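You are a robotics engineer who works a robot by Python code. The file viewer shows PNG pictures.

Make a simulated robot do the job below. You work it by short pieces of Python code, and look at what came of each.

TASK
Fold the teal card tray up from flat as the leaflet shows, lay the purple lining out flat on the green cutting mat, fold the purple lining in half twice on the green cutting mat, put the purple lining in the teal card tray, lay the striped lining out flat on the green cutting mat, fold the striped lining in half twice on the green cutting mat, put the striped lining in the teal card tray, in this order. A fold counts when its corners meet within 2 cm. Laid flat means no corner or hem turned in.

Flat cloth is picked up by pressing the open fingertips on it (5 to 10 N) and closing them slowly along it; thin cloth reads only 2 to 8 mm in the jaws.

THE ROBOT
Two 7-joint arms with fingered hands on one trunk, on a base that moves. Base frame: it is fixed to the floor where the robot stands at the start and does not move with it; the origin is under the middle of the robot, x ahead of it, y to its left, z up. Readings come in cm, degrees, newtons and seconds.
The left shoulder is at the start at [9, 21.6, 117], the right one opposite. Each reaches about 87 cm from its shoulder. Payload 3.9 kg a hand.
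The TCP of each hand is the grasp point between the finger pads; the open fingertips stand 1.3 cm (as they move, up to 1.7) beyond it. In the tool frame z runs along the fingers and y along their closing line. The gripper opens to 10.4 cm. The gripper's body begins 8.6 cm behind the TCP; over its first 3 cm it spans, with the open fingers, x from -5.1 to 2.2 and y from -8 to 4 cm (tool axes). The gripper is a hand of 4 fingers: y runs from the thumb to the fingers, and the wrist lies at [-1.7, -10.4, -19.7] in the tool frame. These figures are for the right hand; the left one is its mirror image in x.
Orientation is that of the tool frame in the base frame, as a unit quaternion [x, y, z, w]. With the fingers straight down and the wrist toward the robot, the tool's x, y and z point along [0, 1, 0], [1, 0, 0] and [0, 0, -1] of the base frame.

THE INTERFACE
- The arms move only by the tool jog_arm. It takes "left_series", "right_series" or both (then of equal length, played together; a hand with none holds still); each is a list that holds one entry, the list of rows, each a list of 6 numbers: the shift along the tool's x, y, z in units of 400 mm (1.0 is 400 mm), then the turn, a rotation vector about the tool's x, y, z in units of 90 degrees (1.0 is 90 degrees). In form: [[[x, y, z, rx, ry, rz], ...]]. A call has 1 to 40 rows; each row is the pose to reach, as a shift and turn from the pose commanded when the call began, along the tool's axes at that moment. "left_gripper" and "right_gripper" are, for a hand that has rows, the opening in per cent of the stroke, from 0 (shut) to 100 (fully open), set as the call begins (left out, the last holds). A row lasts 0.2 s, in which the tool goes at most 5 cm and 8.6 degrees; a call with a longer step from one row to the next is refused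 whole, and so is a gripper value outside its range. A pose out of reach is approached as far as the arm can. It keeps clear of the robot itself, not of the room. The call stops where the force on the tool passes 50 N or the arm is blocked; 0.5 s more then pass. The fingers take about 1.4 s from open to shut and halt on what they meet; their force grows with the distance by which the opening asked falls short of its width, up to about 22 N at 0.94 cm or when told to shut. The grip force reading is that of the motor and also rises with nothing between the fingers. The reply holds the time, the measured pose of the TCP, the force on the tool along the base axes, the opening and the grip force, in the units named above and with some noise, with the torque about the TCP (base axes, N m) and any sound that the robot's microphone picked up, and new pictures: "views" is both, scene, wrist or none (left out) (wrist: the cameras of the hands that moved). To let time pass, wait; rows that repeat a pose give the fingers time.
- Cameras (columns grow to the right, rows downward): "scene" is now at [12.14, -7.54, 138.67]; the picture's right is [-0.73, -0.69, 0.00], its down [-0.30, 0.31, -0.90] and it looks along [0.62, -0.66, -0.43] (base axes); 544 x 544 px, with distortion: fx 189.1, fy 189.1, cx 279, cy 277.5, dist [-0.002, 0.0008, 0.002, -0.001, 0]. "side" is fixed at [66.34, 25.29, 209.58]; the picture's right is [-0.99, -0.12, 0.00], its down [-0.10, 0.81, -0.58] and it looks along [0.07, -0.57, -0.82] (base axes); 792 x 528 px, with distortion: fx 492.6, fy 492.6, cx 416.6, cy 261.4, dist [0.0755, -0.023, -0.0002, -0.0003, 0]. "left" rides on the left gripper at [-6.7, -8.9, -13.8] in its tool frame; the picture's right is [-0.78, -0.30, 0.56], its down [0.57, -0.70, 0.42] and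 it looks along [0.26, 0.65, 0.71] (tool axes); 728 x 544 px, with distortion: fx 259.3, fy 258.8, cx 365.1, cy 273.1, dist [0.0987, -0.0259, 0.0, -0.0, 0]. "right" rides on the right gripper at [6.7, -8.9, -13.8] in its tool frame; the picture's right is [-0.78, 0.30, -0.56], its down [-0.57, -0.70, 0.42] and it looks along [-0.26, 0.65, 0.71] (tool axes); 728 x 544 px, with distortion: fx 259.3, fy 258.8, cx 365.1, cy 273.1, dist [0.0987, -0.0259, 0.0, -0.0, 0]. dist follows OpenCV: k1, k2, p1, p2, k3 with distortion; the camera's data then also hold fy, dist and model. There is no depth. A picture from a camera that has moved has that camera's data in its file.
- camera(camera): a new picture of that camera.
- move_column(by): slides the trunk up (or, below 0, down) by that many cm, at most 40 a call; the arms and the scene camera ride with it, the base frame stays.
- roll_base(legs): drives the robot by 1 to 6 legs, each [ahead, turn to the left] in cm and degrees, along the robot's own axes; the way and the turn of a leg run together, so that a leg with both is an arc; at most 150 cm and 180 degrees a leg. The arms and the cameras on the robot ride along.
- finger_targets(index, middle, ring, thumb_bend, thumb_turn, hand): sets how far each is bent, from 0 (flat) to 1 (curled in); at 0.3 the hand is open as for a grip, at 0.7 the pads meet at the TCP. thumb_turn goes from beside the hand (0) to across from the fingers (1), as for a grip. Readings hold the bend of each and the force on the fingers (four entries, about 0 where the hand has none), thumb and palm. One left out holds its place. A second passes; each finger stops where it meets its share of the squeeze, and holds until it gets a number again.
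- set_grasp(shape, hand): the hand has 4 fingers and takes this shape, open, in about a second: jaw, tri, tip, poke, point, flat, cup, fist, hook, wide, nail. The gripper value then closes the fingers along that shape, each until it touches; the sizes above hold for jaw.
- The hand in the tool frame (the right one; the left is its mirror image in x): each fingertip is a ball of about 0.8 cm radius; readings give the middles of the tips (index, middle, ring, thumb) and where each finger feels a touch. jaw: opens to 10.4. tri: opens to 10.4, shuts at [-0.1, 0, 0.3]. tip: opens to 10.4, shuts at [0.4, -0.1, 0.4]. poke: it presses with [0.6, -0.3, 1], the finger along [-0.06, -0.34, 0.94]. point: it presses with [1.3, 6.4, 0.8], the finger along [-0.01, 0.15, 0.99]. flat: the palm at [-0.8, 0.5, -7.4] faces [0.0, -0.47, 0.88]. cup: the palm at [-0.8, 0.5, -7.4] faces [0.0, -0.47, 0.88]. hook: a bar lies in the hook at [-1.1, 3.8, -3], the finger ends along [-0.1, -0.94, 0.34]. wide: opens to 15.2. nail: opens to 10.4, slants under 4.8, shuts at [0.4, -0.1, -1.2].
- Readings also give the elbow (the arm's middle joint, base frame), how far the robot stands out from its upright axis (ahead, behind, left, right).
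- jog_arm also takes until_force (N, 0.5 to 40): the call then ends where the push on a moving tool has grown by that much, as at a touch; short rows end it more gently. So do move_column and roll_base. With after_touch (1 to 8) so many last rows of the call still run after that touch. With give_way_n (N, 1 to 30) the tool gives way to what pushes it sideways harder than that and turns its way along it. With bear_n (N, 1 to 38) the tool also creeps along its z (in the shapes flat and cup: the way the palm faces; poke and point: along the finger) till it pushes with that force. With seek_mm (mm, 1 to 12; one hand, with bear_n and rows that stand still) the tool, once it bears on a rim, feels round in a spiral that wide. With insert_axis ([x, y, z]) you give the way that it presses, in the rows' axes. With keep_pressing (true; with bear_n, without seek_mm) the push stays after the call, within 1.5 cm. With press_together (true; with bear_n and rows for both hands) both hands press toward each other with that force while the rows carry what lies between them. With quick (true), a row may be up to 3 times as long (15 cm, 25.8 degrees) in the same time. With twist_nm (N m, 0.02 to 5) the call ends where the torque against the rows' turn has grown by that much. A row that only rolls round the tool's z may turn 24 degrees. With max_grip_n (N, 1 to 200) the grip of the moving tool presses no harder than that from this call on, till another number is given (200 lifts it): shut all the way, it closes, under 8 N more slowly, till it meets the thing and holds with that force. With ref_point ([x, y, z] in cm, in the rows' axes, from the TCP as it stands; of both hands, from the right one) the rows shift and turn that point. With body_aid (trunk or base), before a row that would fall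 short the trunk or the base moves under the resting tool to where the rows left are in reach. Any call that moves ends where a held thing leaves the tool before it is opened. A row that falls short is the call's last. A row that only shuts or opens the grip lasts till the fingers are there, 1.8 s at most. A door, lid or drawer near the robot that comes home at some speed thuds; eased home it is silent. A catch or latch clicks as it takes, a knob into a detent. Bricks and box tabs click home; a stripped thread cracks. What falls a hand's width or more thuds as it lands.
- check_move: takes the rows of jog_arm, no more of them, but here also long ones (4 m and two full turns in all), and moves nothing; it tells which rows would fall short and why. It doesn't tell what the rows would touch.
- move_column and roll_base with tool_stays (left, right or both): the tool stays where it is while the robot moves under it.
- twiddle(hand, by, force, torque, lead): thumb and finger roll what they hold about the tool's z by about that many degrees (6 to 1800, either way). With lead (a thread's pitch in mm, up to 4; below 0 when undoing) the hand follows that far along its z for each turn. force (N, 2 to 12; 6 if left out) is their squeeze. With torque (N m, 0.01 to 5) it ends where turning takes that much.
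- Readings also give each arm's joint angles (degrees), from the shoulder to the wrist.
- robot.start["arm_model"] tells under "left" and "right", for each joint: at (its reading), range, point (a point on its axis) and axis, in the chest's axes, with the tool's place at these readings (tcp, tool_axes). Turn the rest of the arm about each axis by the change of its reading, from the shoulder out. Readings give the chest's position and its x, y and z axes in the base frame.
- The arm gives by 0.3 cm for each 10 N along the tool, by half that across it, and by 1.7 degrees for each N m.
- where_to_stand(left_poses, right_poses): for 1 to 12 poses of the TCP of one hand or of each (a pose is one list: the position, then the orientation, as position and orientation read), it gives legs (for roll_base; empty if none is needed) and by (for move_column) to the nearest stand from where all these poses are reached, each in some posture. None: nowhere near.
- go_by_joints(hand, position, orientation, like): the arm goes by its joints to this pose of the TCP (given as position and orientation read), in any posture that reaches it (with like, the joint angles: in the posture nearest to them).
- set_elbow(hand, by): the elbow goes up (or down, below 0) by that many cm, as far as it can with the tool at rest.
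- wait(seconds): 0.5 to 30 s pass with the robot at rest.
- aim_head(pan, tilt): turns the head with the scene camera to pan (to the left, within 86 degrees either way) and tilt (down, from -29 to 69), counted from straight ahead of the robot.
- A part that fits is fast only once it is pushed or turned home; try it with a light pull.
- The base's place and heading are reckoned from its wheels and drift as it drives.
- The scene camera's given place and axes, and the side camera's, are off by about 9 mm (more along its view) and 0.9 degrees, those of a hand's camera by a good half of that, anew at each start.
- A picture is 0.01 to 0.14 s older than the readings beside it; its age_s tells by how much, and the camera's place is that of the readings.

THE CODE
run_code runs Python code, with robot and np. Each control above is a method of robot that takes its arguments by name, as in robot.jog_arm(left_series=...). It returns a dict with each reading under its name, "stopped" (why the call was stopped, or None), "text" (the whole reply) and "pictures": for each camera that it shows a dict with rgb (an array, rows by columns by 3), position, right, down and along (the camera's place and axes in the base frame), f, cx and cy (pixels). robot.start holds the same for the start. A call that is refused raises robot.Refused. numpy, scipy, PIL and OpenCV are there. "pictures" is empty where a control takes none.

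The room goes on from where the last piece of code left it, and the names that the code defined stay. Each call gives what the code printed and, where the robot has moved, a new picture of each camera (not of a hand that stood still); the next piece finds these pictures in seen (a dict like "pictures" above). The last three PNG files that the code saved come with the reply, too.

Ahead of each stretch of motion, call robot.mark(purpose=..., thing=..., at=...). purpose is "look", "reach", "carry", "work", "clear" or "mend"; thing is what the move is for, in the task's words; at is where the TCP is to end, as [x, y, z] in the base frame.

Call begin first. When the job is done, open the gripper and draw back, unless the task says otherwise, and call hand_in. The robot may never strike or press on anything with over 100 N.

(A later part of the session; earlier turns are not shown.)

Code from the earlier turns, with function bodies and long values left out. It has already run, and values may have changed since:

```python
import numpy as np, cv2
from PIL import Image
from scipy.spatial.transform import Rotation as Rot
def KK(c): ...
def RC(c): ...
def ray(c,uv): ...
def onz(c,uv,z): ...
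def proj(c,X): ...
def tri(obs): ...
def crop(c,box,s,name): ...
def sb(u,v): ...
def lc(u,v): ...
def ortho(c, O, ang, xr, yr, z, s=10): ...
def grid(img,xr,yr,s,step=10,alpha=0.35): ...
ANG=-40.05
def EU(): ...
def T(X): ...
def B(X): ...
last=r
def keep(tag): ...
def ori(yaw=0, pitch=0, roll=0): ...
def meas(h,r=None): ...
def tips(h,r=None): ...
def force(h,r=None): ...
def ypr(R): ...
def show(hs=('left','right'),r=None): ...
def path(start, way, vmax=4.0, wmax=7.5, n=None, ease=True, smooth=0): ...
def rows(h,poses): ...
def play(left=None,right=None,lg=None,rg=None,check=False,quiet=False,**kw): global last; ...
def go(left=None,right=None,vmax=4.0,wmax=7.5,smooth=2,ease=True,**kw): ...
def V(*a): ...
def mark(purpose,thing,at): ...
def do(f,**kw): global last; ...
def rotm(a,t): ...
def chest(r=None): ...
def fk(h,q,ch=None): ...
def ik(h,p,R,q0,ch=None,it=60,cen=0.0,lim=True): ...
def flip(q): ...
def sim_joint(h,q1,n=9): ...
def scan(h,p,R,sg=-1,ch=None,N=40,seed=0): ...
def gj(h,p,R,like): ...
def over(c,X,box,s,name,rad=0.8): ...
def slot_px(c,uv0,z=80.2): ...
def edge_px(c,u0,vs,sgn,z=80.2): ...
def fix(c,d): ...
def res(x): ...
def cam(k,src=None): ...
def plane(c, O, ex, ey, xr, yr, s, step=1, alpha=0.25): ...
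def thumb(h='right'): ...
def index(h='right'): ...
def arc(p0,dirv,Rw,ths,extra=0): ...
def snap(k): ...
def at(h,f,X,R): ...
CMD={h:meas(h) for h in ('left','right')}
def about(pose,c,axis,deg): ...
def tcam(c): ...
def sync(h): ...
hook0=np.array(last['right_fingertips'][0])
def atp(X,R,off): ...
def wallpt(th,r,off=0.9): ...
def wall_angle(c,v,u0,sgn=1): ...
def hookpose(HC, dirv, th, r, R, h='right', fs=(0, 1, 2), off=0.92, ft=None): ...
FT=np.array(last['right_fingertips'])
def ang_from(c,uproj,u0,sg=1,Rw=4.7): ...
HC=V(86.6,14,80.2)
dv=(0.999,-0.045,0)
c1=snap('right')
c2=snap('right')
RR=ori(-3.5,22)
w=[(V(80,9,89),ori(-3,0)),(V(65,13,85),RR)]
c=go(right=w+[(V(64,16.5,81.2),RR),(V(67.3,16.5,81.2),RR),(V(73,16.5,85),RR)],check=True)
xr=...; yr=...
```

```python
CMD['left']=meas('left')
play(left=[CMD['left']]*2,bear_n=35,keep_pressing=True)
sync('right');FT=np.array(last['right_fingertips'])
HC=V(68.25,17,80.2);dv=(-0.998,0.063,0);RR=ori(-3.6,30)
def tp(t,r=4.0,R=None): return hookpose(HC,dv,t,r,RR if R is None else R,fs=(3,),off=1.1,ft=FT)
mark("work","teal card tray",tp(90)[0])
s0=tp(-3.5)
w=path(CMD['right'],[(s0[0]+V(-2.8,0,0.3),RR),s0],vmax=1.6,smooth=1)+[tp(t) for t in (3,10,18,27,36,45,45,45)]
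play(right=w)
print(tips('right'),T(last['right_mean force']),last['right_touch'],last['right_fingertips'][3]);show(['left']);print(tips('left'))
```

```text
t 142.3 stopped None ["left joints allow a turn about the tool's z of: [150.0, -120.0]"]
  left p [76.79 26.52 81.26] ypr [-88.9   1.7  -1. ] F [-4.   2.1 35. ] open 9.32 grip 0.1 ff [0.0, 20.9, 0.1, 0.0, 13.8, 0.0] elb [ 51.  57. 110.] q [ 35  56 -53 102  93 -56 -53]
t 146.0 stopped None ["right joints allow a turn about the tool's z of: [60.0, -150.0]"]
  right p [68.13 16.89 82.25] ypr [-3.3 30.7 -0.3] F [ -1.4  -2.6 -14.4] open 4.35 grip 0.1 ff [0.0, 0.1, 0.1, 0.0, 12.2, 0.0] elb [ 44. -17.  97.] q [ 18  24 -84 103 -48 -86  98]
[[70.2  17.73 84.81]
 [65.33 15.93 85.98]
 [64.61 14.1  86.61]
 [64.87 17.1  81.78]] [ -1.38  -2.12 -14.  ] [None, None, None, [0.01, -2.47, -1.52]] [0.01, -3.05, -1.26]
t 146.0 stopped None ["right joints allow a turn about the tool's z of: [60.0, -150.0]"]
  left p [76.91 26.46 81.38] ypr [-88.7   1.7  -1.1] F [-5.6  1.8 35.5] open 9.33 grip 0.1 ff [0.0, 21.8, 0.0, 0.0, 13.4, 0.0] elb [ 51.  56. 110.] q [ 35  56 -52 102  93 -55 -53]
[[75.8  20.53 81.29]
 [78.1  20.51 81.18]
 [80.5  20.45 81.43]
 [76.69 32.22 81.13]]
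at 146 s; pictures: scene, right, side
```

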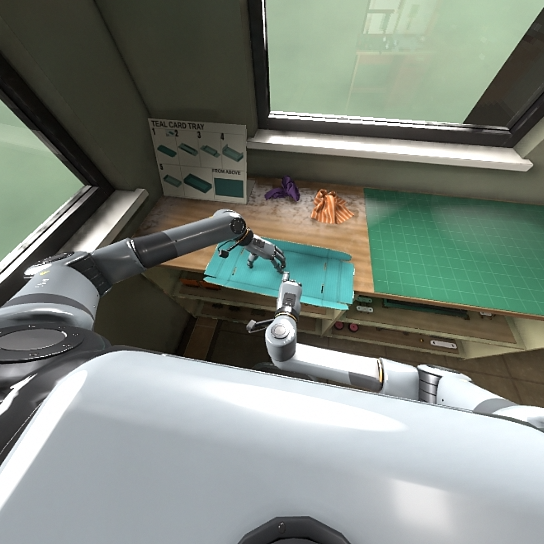

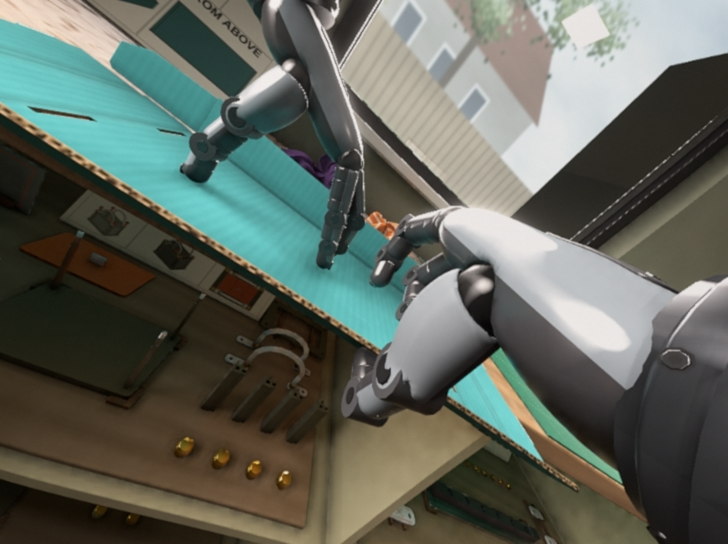

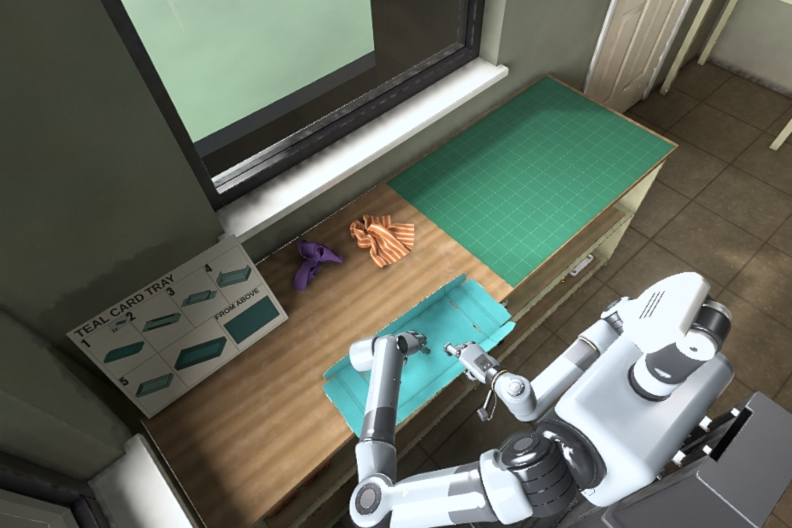

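```python
def tq(t,r=4.0):
    p,R=tp(t,r);return (p+V(0,-0.8*np.clip((t-45)/60,0,1),0),R)
mark("work","teal card tray",tq(148)[0])
play(right=[tq(t) for t in (52,62,73,84,95,106,117,127,136,143,148,148,148)])
print(tips('right'),T(last['right_mean force']),last['right_touch'],last['right_fingertips'][3]);show(['left'])
c1=snap('left');xr=(60,80);yr=(-8,38)
Image.fromarray(grid(ortho(c1,(0,0),ANG,xr,yr,80.2,25),xr,yr,25,1,0.2)).save('a.png');print(T(c1['position']))
Image.fromarray(c1['rgb']).save('b.png')
```

```text
t 150.2 stopped None ["right joints allow a turn about the tool's z of: [60.0, -140.0]"]
  right p [74.36 16.09 84.31] ypr [-3.7 30.1  0.4] F [-3.6 -0.1  5. ] open 4.57 grip 0.2 ff [0.0, 0.0, 0.1, 0.0, 6.8, 0.1] elb [ 47. -18.  98.] q [ 22  25 -78 102 -41 -81  95]
[[76.45 16.9  86.86]
 [71.59 15.09 88.06]
 [70.87 13.25 88.67]
 [71.07 16.27 83.79]] [-5.11  0.67  4.73] [None, None, None, [0.51, -2.69, -0.5]] [-0.02, -3.11, -1.2]
t 150.2 stopped None ["right joints allow a turn about the tool's z of: [60.0, -140.0]"]
  left p [77.21 26.27 81.36] ypr [-87.3   1.5  -0.6] F [ 4.3 -2.3 34.1] open 9.31 grip 0.0 ff [0.0, 18.2, 0.0, 0.1, 15.4, 0.0] elb [ 51.  56. 110.] q [ 35  56 -53 102  92 -54 -51]
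[70.92 34.12 94.3 ]
at 151 s; pictures: scene, right, side, a.png, b.png
```

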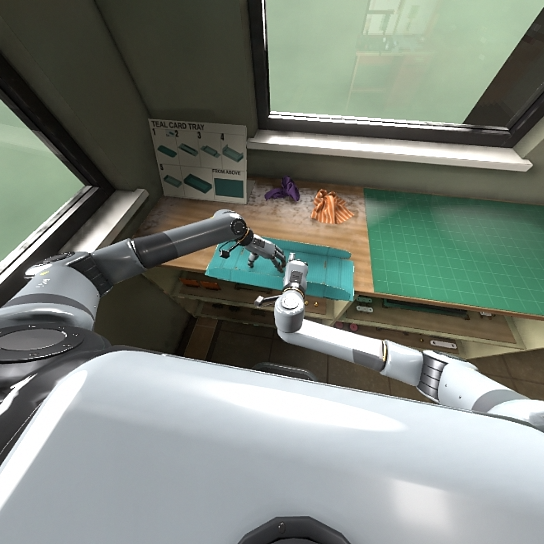

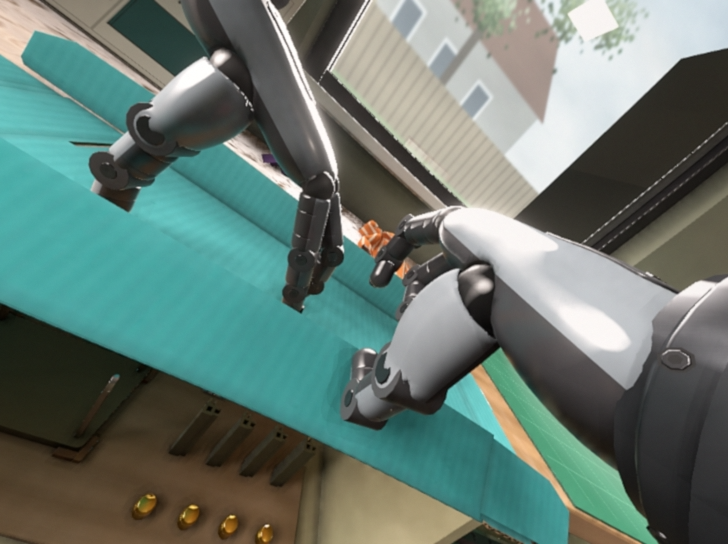

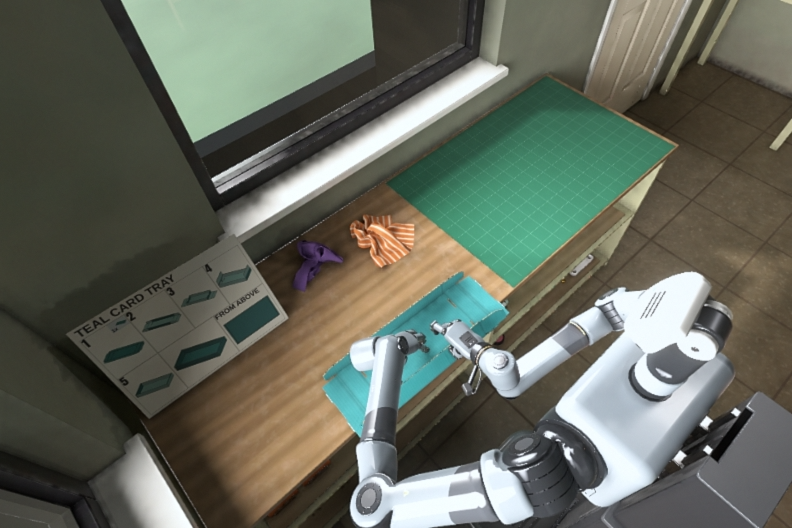

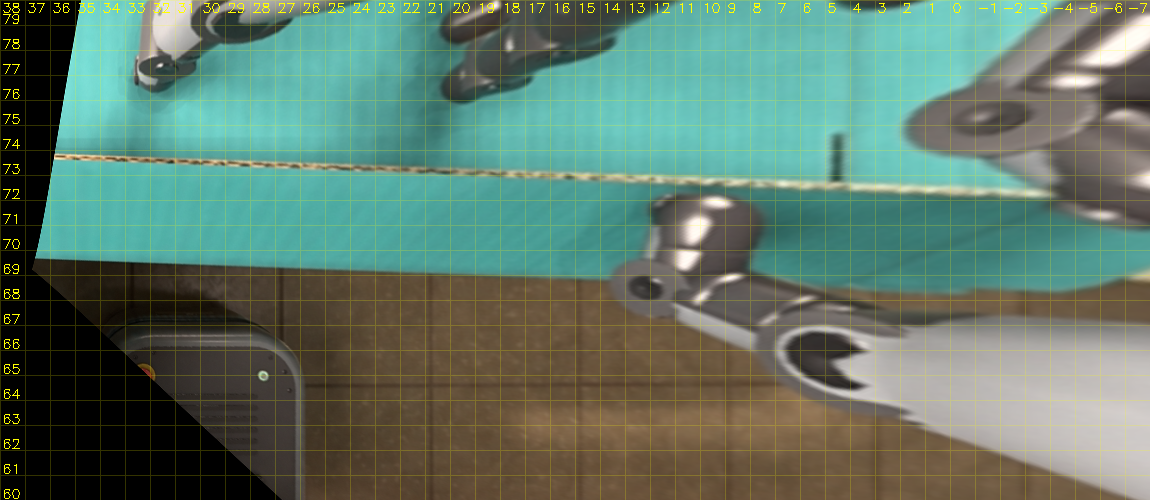

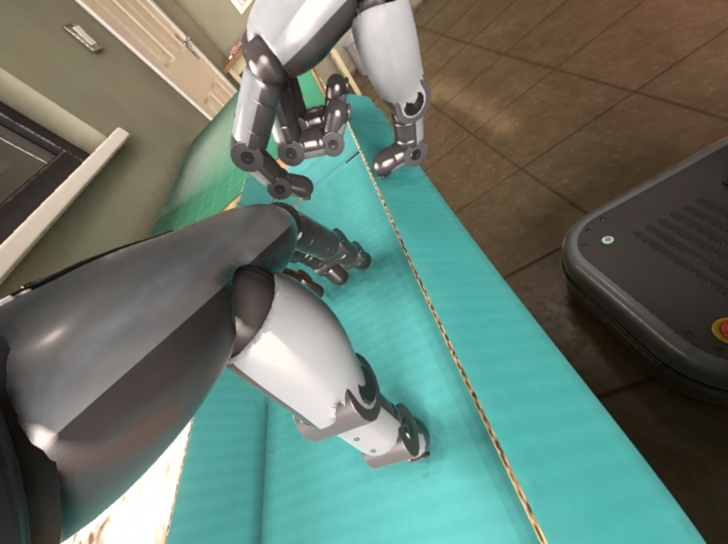

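```python
FT0=np.array([[1.22,5.8,0.31],[-1.14,-0.27,-4.44],[-2.93,-0.67,-5.0],[0.03,-6.02,0.09]])
mark("clear","teal card tray",V(69,8,87))
play(right=[tq(t) for t in (153,156,156,148,135,118,100,84)]+[(tq(75)[0]+V(-0.8,-0.3,0.6),RR)])
RE=ori(0,25)
mark("reach","teal card tray",atp((64.5,-1.5,84.5),RE,FT0[3])[0])
go(right=[(V(69.5,10,88.5),RE),atp((64.5,-1.5,84.5),RE,FT0[3])],rg=100,vmax=3)
print(tips('right'))
cl=snap('left');cr=snap('right');xr=(60,92);yr=(-10,42)
Image.fromarray(np.vstack([grid(ortho(c,(0,0),ANG,xr,yr,80.2,18),xr,yr,18,2,0.2) for c in (cl,cr)])).save('a.png');print(T(cl['position']),T(cr['position']))
Image.fromarray(cl['rgb']).save('b.png')
```

```text
t 154.7 stopped None ["right joints allow a turn about the tool's z of: [60.0, -150.0]"]
  right p [68.76 16.23 84.83] ypr [-3.7 30.  -0.2] F [-1.3  0.1 -0.1] open 4.63 grip 0.1 ff [0.0, 0.1, 0.1, 0.0, 0.1, 0.0] elb [ 44. -18.  96.] q [ 18  25 -82 108 -46 -87  95]
t 157.6 stopped None ["right joints allow a turn about the tool's z of: [110.0, -250.0]"]
  right p [70.06 -1.58 87.09] ypr [ 0.2 24.9 -0. ] F [-0.2 -0.6  0.8] open 10.07 grip 0.1 ff [0.0, 0.0, 0.0, 0.0, 0.0, 0.0] elb [ 39. -34. 109.] q [ 10  65 -70 131 -37 -67  99]
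[[75.35 -0.36 89.18]
 [67.72 -2.74 91.08]
 [67.18 -4.61 91.75]
 [64.63 -1.66 84.45]]
[71.01 34.23 94.21] [56.07  5.22 95.7 ]
at 159 s; pictures: scene, right, side, a.png, b.png
```

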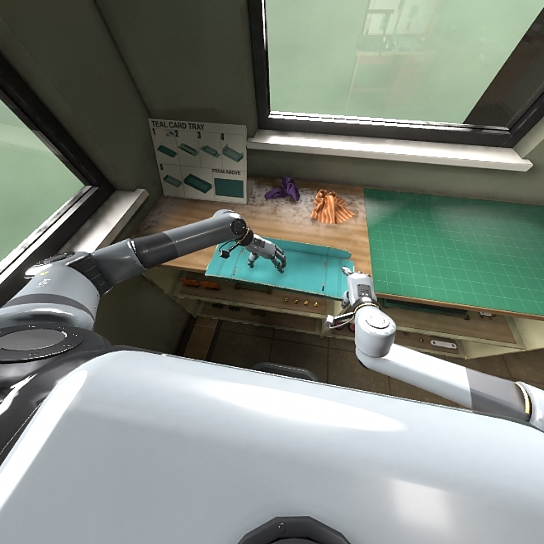

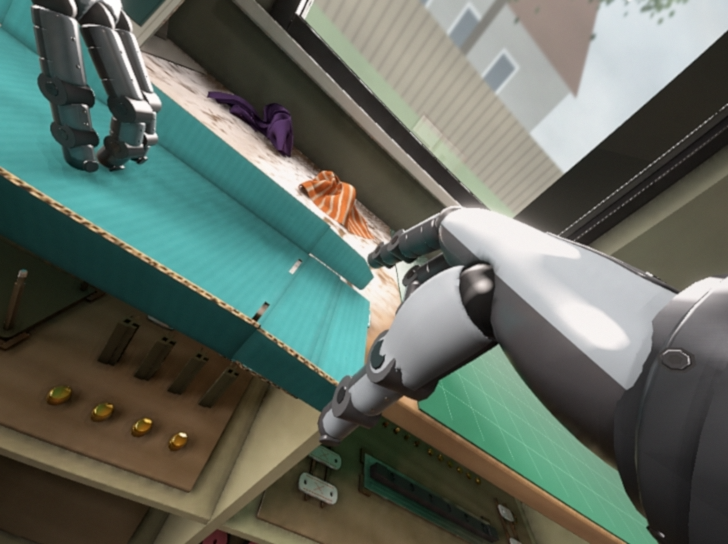

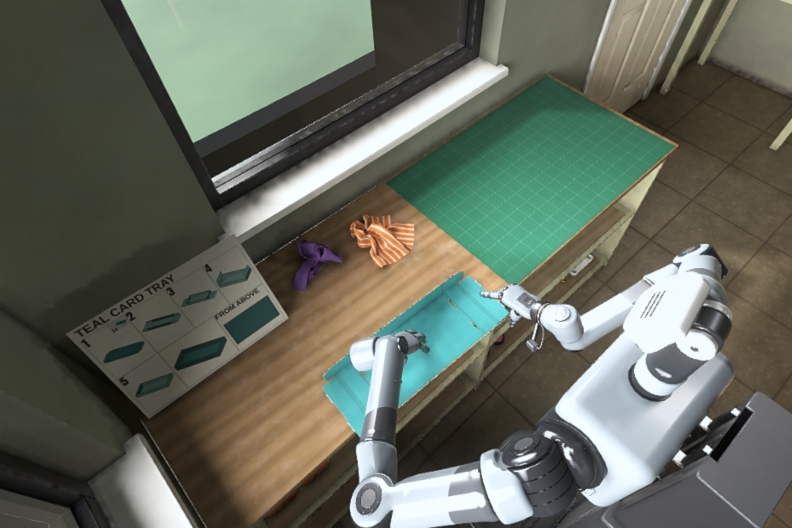

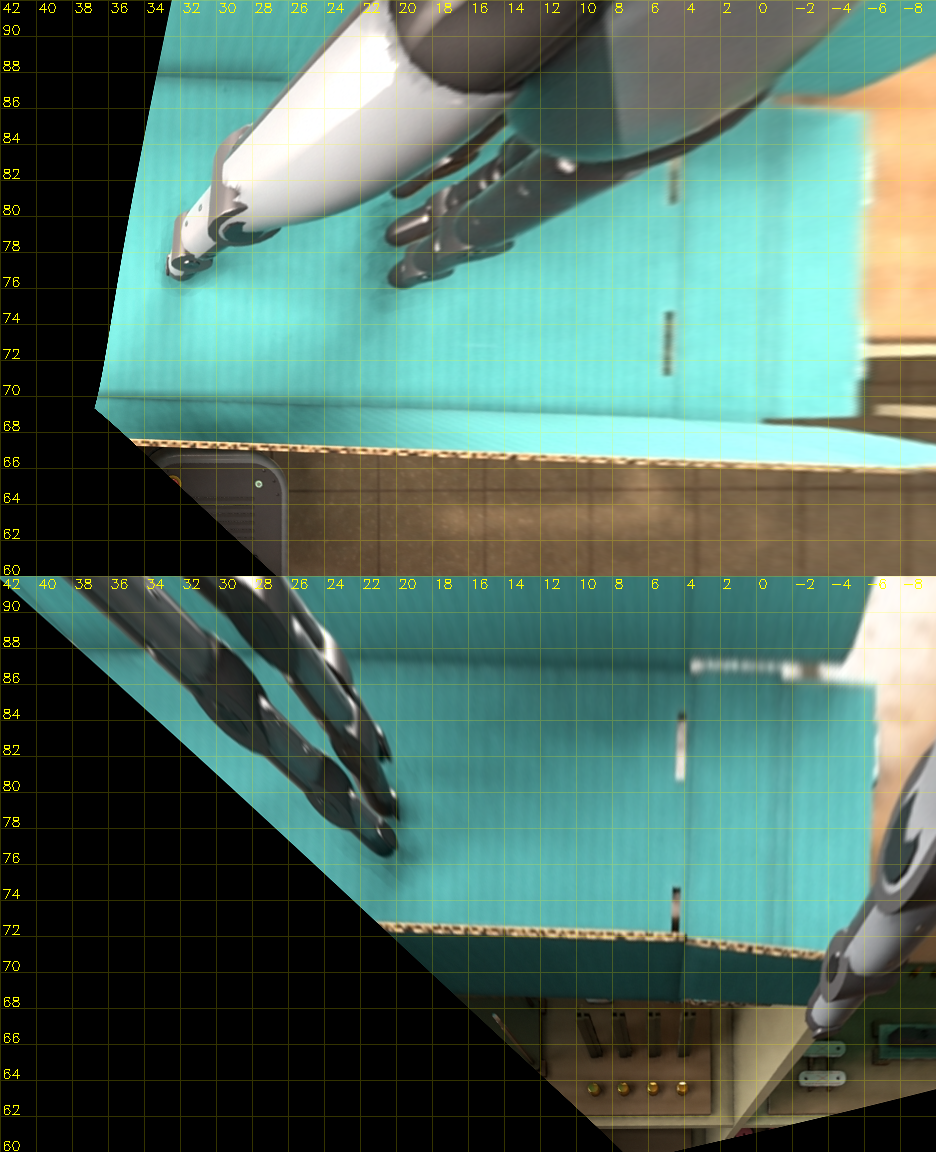

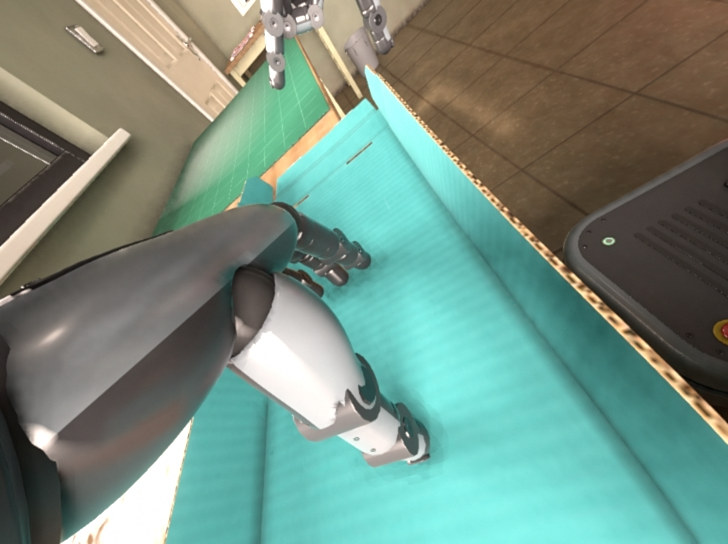

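```python
TR=dict(c=V(78.33,21.07,80.2),yaw=-2.1)
def X(a,b,z=0): return TR['c']+Rot.from_euler('z',TR['yaw'],degrees=True).apply([a,b,z])
def earpt(sa,sb,phi,r=5.3,hh=2.5,off=1.05,delta=12):
    d=np.radians(delta);f=np.radians(phi);w=V(sa*np.sin(d),0,np.cos(d));ni=V(-sa*np.cos(d),0,np.sin(d));e0=V(0,sb,0)
    e=np.cos(f)*e0+np.sin(f)*ni;t=-np.sin(f)*e0+np.cos(f)*ni
    return X(*(V(sa*9.18,sb*16.95,0)+hh*w+r*e-off*t))
mark("work","teal card tray",atp(earpt(-1,-1,145),RE,FT0[3])[0])
w=[atp(earpt(-1,-1,f),RE,FT0[3]) for f in (-14,-5,8,24,42,60,78,96,112,126,137,145,145,145)]
play(right=w)
print(tips('right')[3],T(last['right_mean force']))
cl=snap('left');Image.fromarray(cl['rgb']).save('b.png')
```

```text
t 162.5 stopped None ["right joints allow a turn about the tool's z of: [90.0, -240.0]"]
  right p [77.55  8.02 86.05] ypr [ 0.3 24.9 -0.2] F [0.4 0.1 0.4] open 10.29 grip 0.1 ff [0.1, 0.0, 0.0, 0.0, 0.5, 0.1] elb [ 47. -25. 102.] q [ 24  42 -72 114 -28 -72  91]
[72.17  8.06 83.47] [ 0.4  -0.57  0.13]
at 163 s; pictures: scene, right, side, b.png
```

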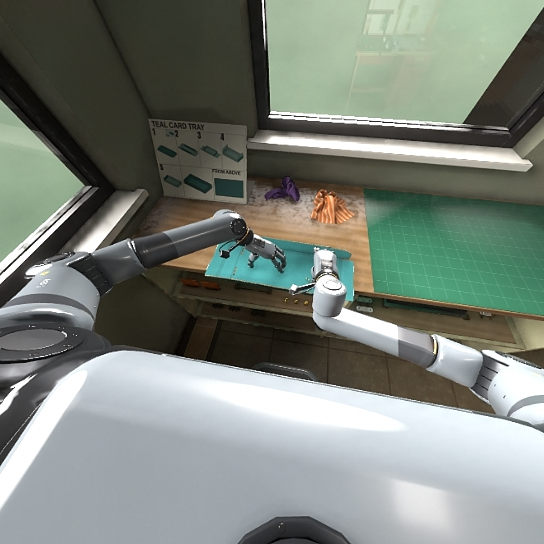

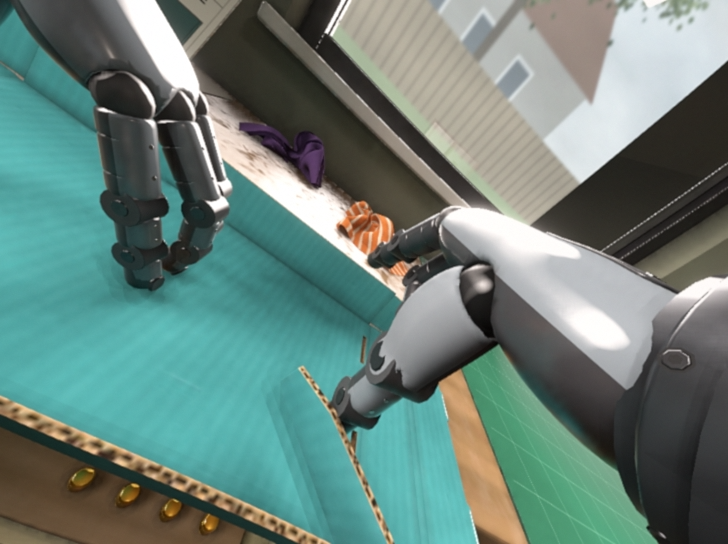

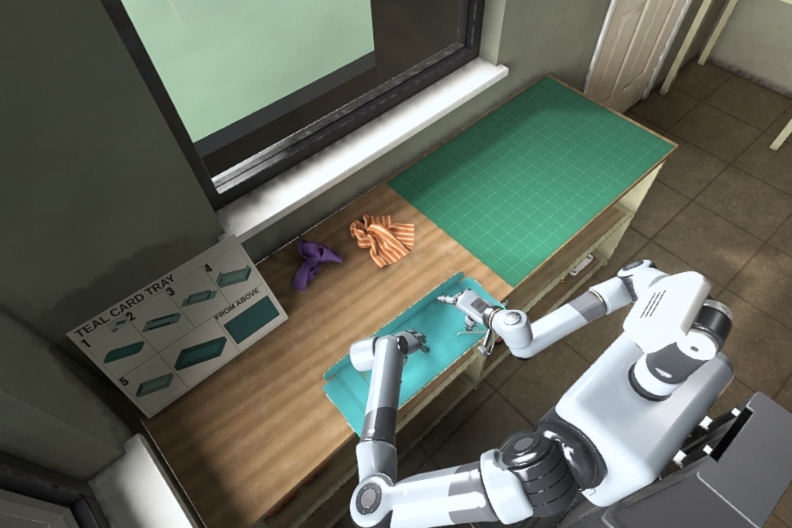

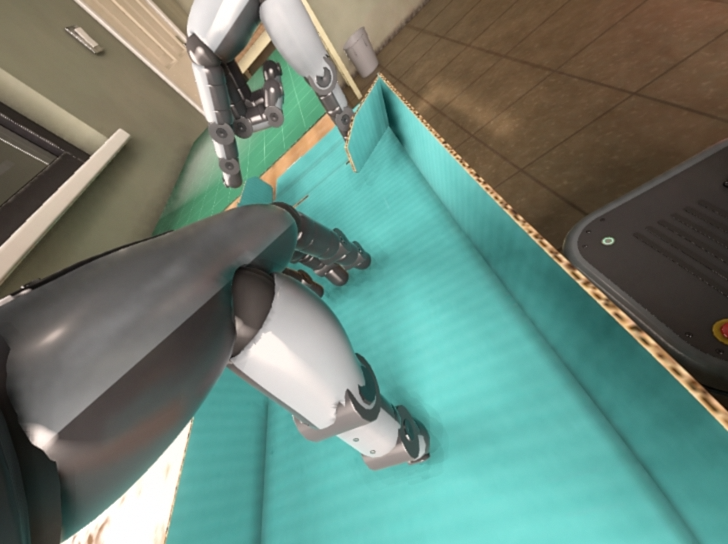

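```python
RF=ori(0,-22)
w=[atp(earpt(-1,-1,f),RE,FT0[3]) for f in (135,118,98,80)]
w+=path(w[-1],[atp(earpt(-1,-1,65)+V(0,0,3),ori(0,15),FT0[3]),atp((90,-2,87.5),ori(0,-12),FT0[0]),atp(earpt(1,-1,-20,off=0.95)+V(0,0,0.6),RF,FT0[0])],vmax=3,smooth=1)
mark("reach","teal card tray",w[-1][0])
play(right=w)
cl=snap('left');cr=snap('right');Image.fromarray(np.hstack([cl['rgb'],cr['rgb']])).save('b.png')
mark("work","teal card tray",atp(earpt(1,-1,145),RF,FT0[0])[0])
w=[atp(earpt(1,-1,f,off=0.95),RF,FT0[0]) for f in (-8,6,24,42,60,78,96,112,126,137,145,145,145)]
play(right=w)
print(tips('right'),T(last['right_mean force']))
```

```text
t 167.3 stopped None ["right joints allow a turn about the tool's z of: [110.0, -100.0]"]
  right p [84.61 -2.17 85.25] ypr [  0.  -22.2  -0.5] F [-0.   0.4  0.3] open 9.97 grip 0.1 ff [0.1, 0.1, 0.0, 0.0, 0.0, 0.0] elb [ 55. -26. 111.] q [ 46  48 -59  97  52 -76  55]
t 171.4 stopped None ["right joints allow a turn about the tool's z of: [120.0, -140.0]"]
  right p [78.6  6.5 85.8] ypr [ -0.1 -22.1  -0.4] F [-0.9  0.5 -0.2] open 9.78 grip 0.1 ff [0.4, 0.0, 0.1, 0.0, 0.1, 0.1] elb [ 56. -24. 109.] q [ 46  42 -63 107  46 -83  69]
[[83.74  7.7  83.35]
 [79.91  5.38 90.24]
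 [80.03  3.52 91.11]
 [73.05  6.58 87.96]] [-0.09 -0.3  -0.26]
at 172 s; pictures: scene, right, side, b.png
```

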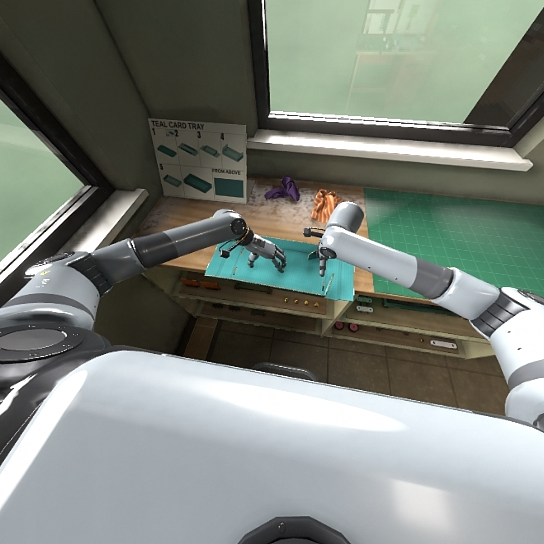

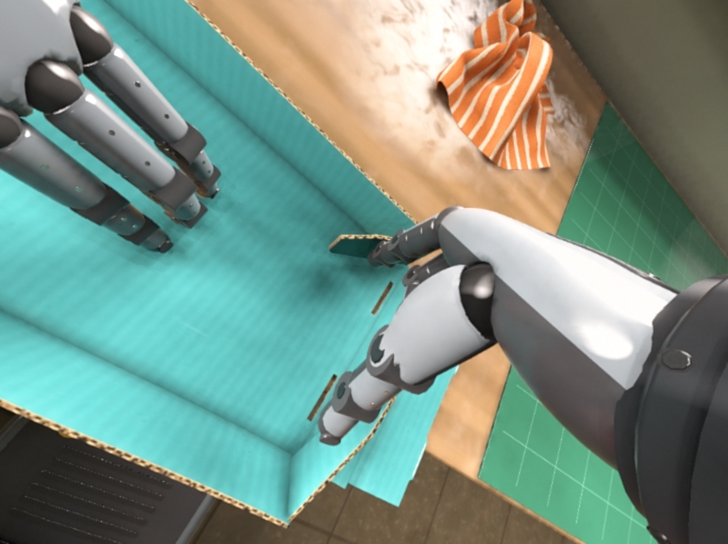

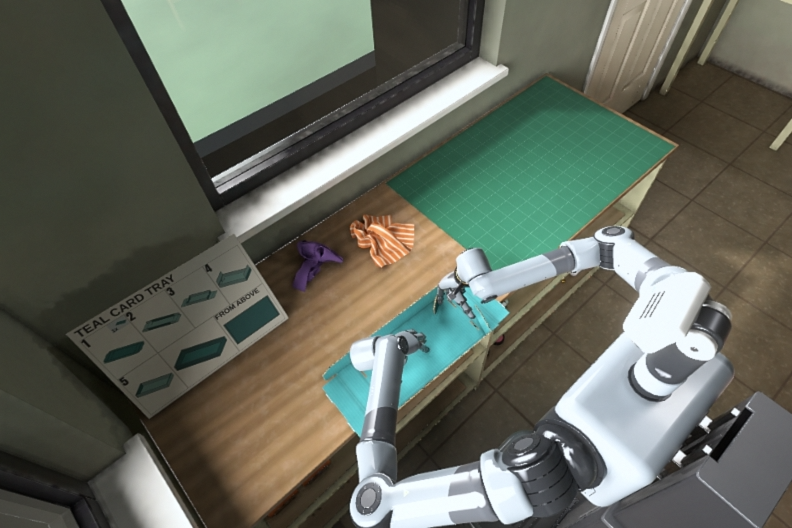

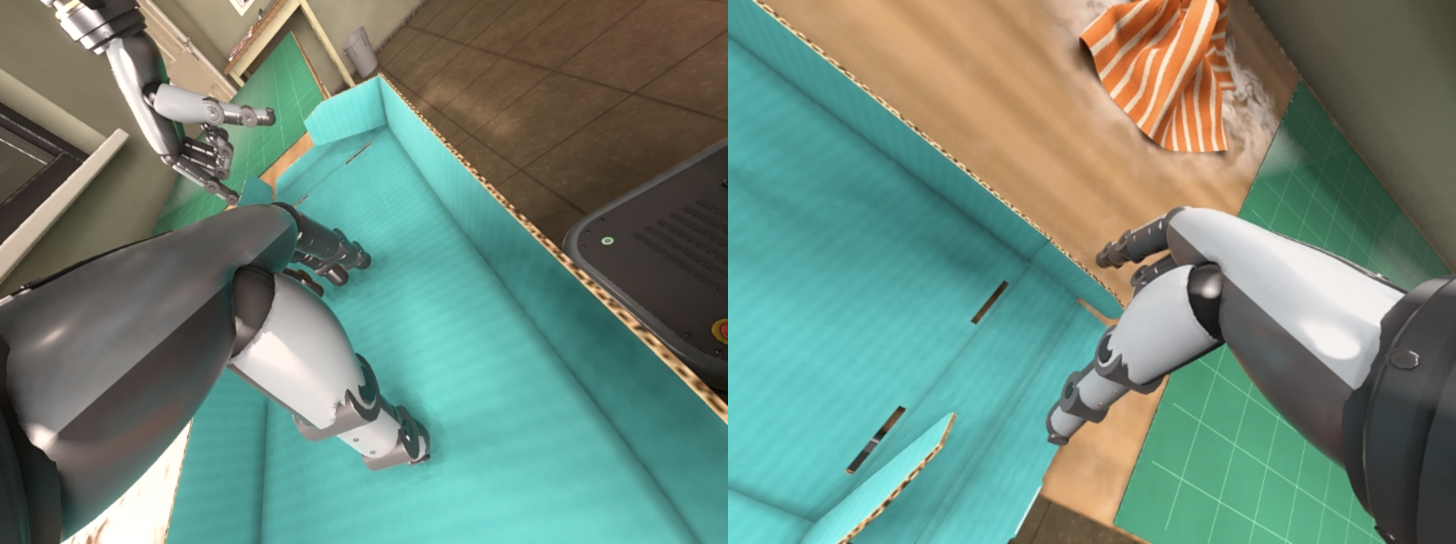

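```python
FTN=np.array([[0.95,3.04,-1.18],[-1.15,-0.45,-4.6],[-3.02,-0.66,-5.44],[0.06,-3.1,-1.3]])
RT=ori(88,30)
w=[atp(earpt(1,-1,f,off=0.95),RF,FT0[0]) for f in (135,118,98,80)]
e1=atp(X(-7.4,-30.2,2.0),RT,FTN[3])
w+=path(w[-1],[atp(earpt(1,-1,65)+V(0,0,3.5),ori(8,-16),FT0[0]),(V(74,-6,88),ori(55,12)),e1],vmax=3,smooth=1)
c=play(right=w+[atp(X(-7.4,-30,-1.3),RT,FTN[3]),atp(X(-7.4,-26.5,-1.3),RT,FTN[3])],check=True)
if 'every row' in c['text']:
    mark("reach","teal card tray",e1[0])
    play(right=w[:9]);play(right=w[9:],rg=45)
    print(tips('right'))
    cl=snap('left');Image.fromarray(cl['rgb']).save('b.png')
```

```text
every row is in reach
right fingertips at the last pose, as now bent (base frame): [[55.1, -42.0, 81.9], [51.6, -49.3, 83.1], [52.6, -51.0, 83.6], [49.0, -50.3, 76.3]]
t 176.3 stopped None ["right joints allow a turn about the tool's z of: [120.0, -210.0]"]
  right p [76.44 -2.99 88.6 ] ypr [24.9 -6.   2.3] F [ 0.   0.4 -0.1] open 10.01 grip 0.0 ff [0.0, 0.0, 0.0, 0.0, 0.1, 0.0] elb [ 47. -34. 114.] q [ 32  70 -57 127  43 -54  45]
t 179.2 stopped None ["right joints allow a turn about the tool's z of: [80.0, -130.0]"]
  right p [70.06 -5.53 82.7 ] ypr [88.  30.  -0.1] F [ 0.1 -0.2 -0.6] open 4.68 grip 0.1 ff [0.0, 0.0, 0.1, 0.0, 0.0, 0.0] elb [ 43. -34. 112.] q [ 18  68 -41  98 140 -56 -98]
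[[69.03 -3.53 85.2 ]
 [71.1  -8.26 86.46]
 [72.94 -8.93 87.09]
 [69.85 -8.94 82.28]]
at 180 s; pictures: scene, right, side, b.png
```

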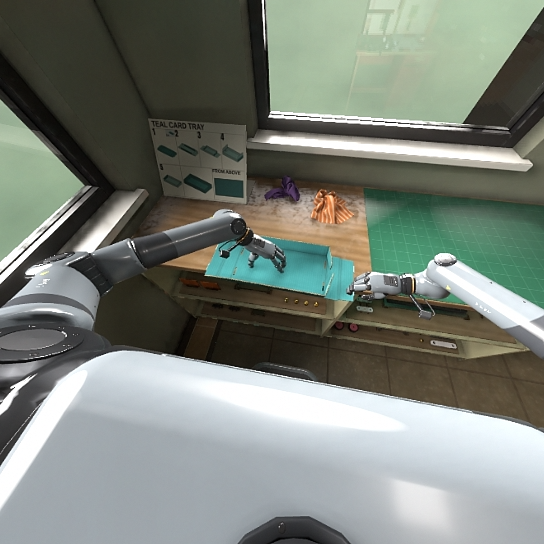

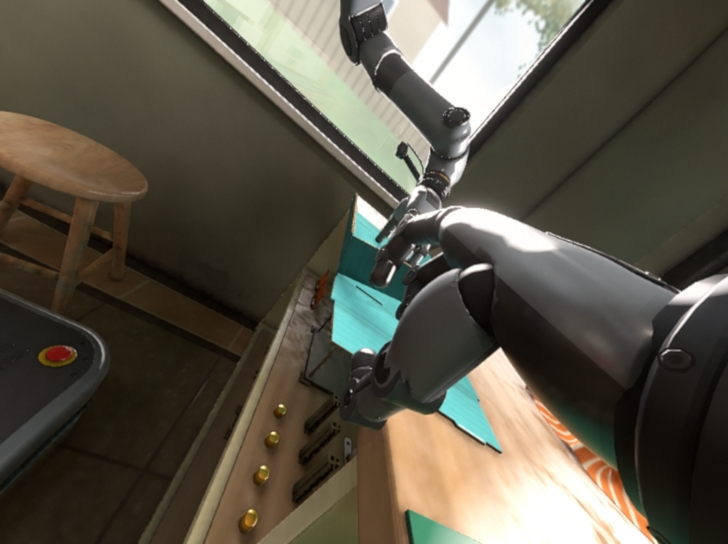

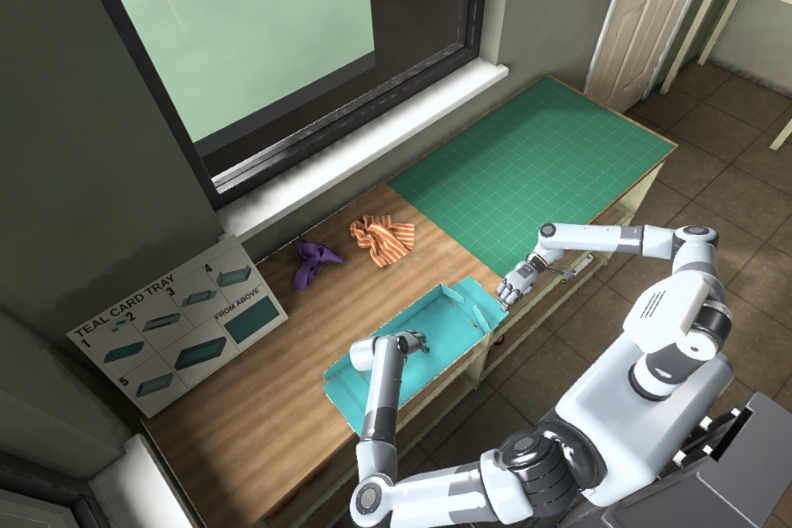

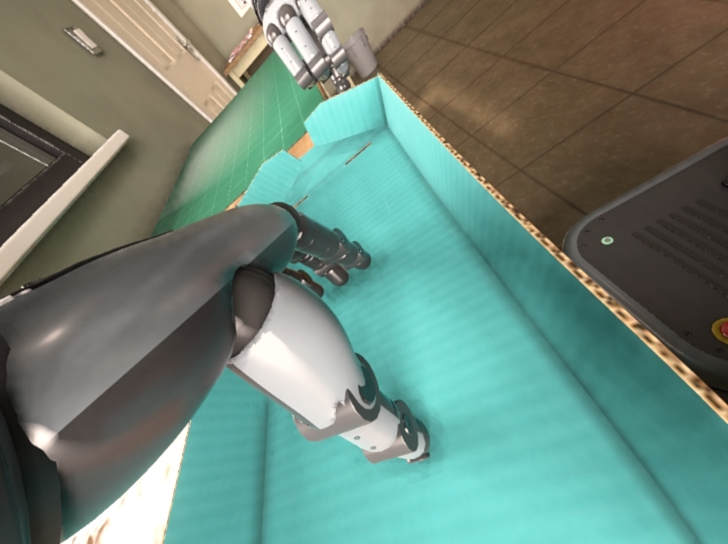

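```python
def EP(sb,a,x,z): return X(a,sb*(17.2-x),z)   # x inward from the end crease, z up
def flap_pt(sb,a,al,r=9.3,off=1.1):
    t=np.radians(al);return EP(sb,a,-r*np.cos(t)-off*np.sin(t),r*np.sin(t)-off*np.cos(t))
mark("work","teal card tray",atp(flap_pt(-1,-7,90),RT,FTN[3])[0])
w=path(CMD['right'],[atp(X(-7.4,-30,-1.4),RT,FTN[3]),atp(X(-7.4,-26.4,-1.4),RT,FTN[3])],vmax=1.6,smooth=1)
w+=[atp(flap_pt(-1,-7.4+0.8*al/90,al,r=9.2-0.2*al/90),RT,FTN[3]) for al in (3,9,17,26,36,46,56,66,76,84,90,90,90)]
play(right=w)
print(tips('right')[3],T(last['right_mean force']));show(['left'])
cl=snap('left');Image.fromarray(cl['rgb']).save('b.png')
```

```text
t 184.8 stopped None ["right joints allow a turn about the tool's z of: [30.0, -160.0]"]
  right p [71.39  6.39 89.63] ypr [87.9 30.   0.1] F [ 0.2 -0.7 -1.3] open 4.61 grip 0.1 ff [0.0, 0.1, 0.0, 0.1, 1.4, 0.0] elb [ 47. -34. 113.] q [ 31  67 -50 114 131 -40 -76]
[71.27  3.02 89.2 ] [-0.25 -1.6  -0.22]
t 184.8 stopped None ["right joints allow a turn about the tool's z of: [30.0, -160.0]"]
  left p [77.14 26.34 81.19] ypr [-87.6   1.7  -0.6] F [ 2.4 -2.6 36.2] open 9.34 grip 0.1 ff [0.0, 20.7, 0.1, 0.0, 14.8, 0.0] elb [ 51.  56. 110.] q [ 35  56 -53 102  92 -54 -52]
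at 186 s; pictures: scene, right, side, b.png
```

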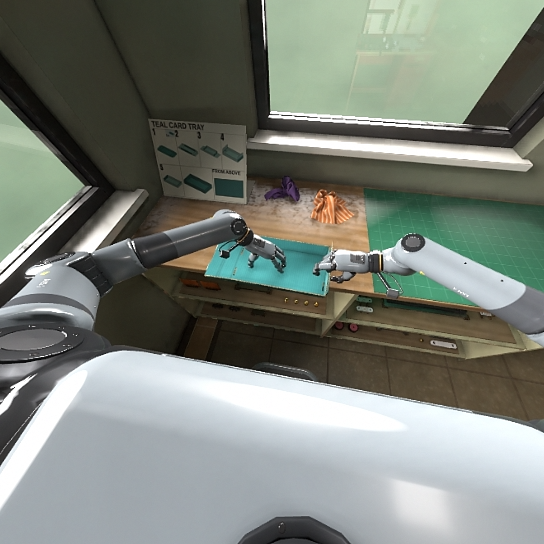

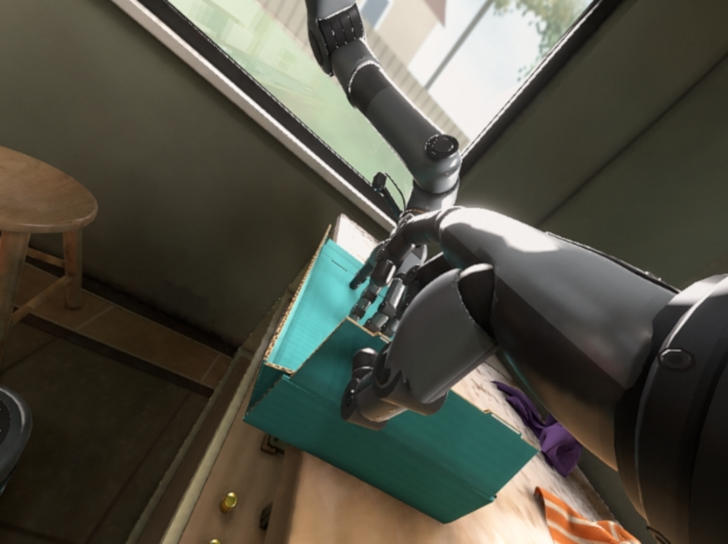

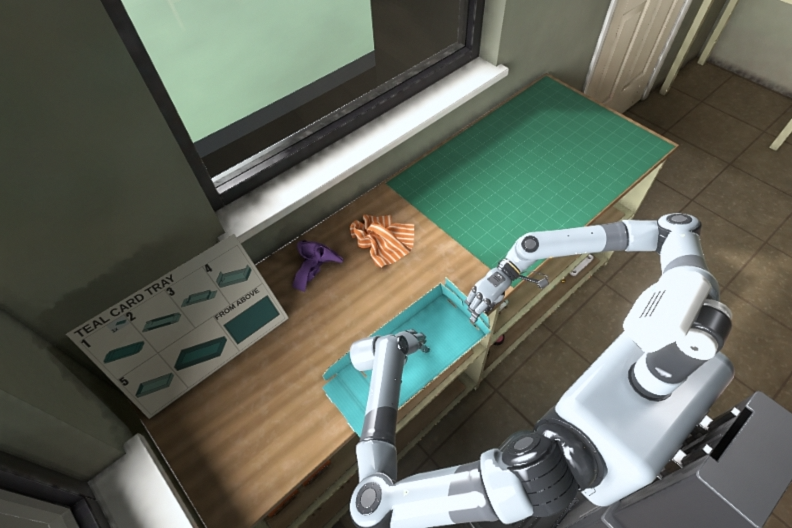

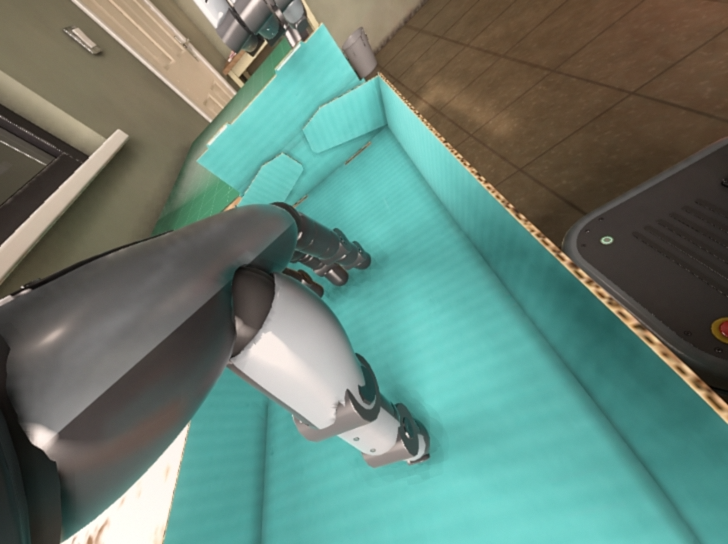

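```python
def roll_pt(sb,a,be,r=4.2,off=1.1):
    t=np.radians(be);return EP(sb,a,r*np.sin(t)-off*np.cos(t),4.8+r*np.cos(t)+off*np.sin(t))
mark("work","teal card tray",atp(roll_pt(-1,-6,55),RT,FTN[3])[0])
play(right=[atp(roll_pt(-1,-6.6+be/90,be),RT,FTN[3]) for be in (6,15,26,37,47,55,55,55)])
print(tips('right')[3],T(last['right_mean force']))
cl=snap('left');cr=snap('right');Image.fromarray(cl['rgb']).save('b.png')
def side_view(c,a,sb=-1,s=55,name=None):
    O=EP(sb,a,0,0);ex=EP(sb,a,1,0)-O
    im=plane(c,O,ex,(0,0,1),(-6,8),(-1,11),s)
    if name: Image.fromarray(im).save(name)
    return im
side_view(cr,-9,name='a.png');
```

```text
t 188.2 stopped None ["right joints allow a turn about the tool's z of: [20.0, -160.0]"]
  right p [72.1  10.15 88.82] ypr [88.1 29.9  0.1] F [-1.1 -2.7  0.8] open 4.62 grip 0.2 ff [0.0, 0.0, 0.0, 0.1, 3.5, 0.0] elb [ 49. -31. 112.] q [ 34  62 -54 112 125 -37 -71]
[71.92  6.78 88.44] [-1.59 -3.01  2.03]
at 189 s; pictures: scene, right, side, b.png, a.png
```

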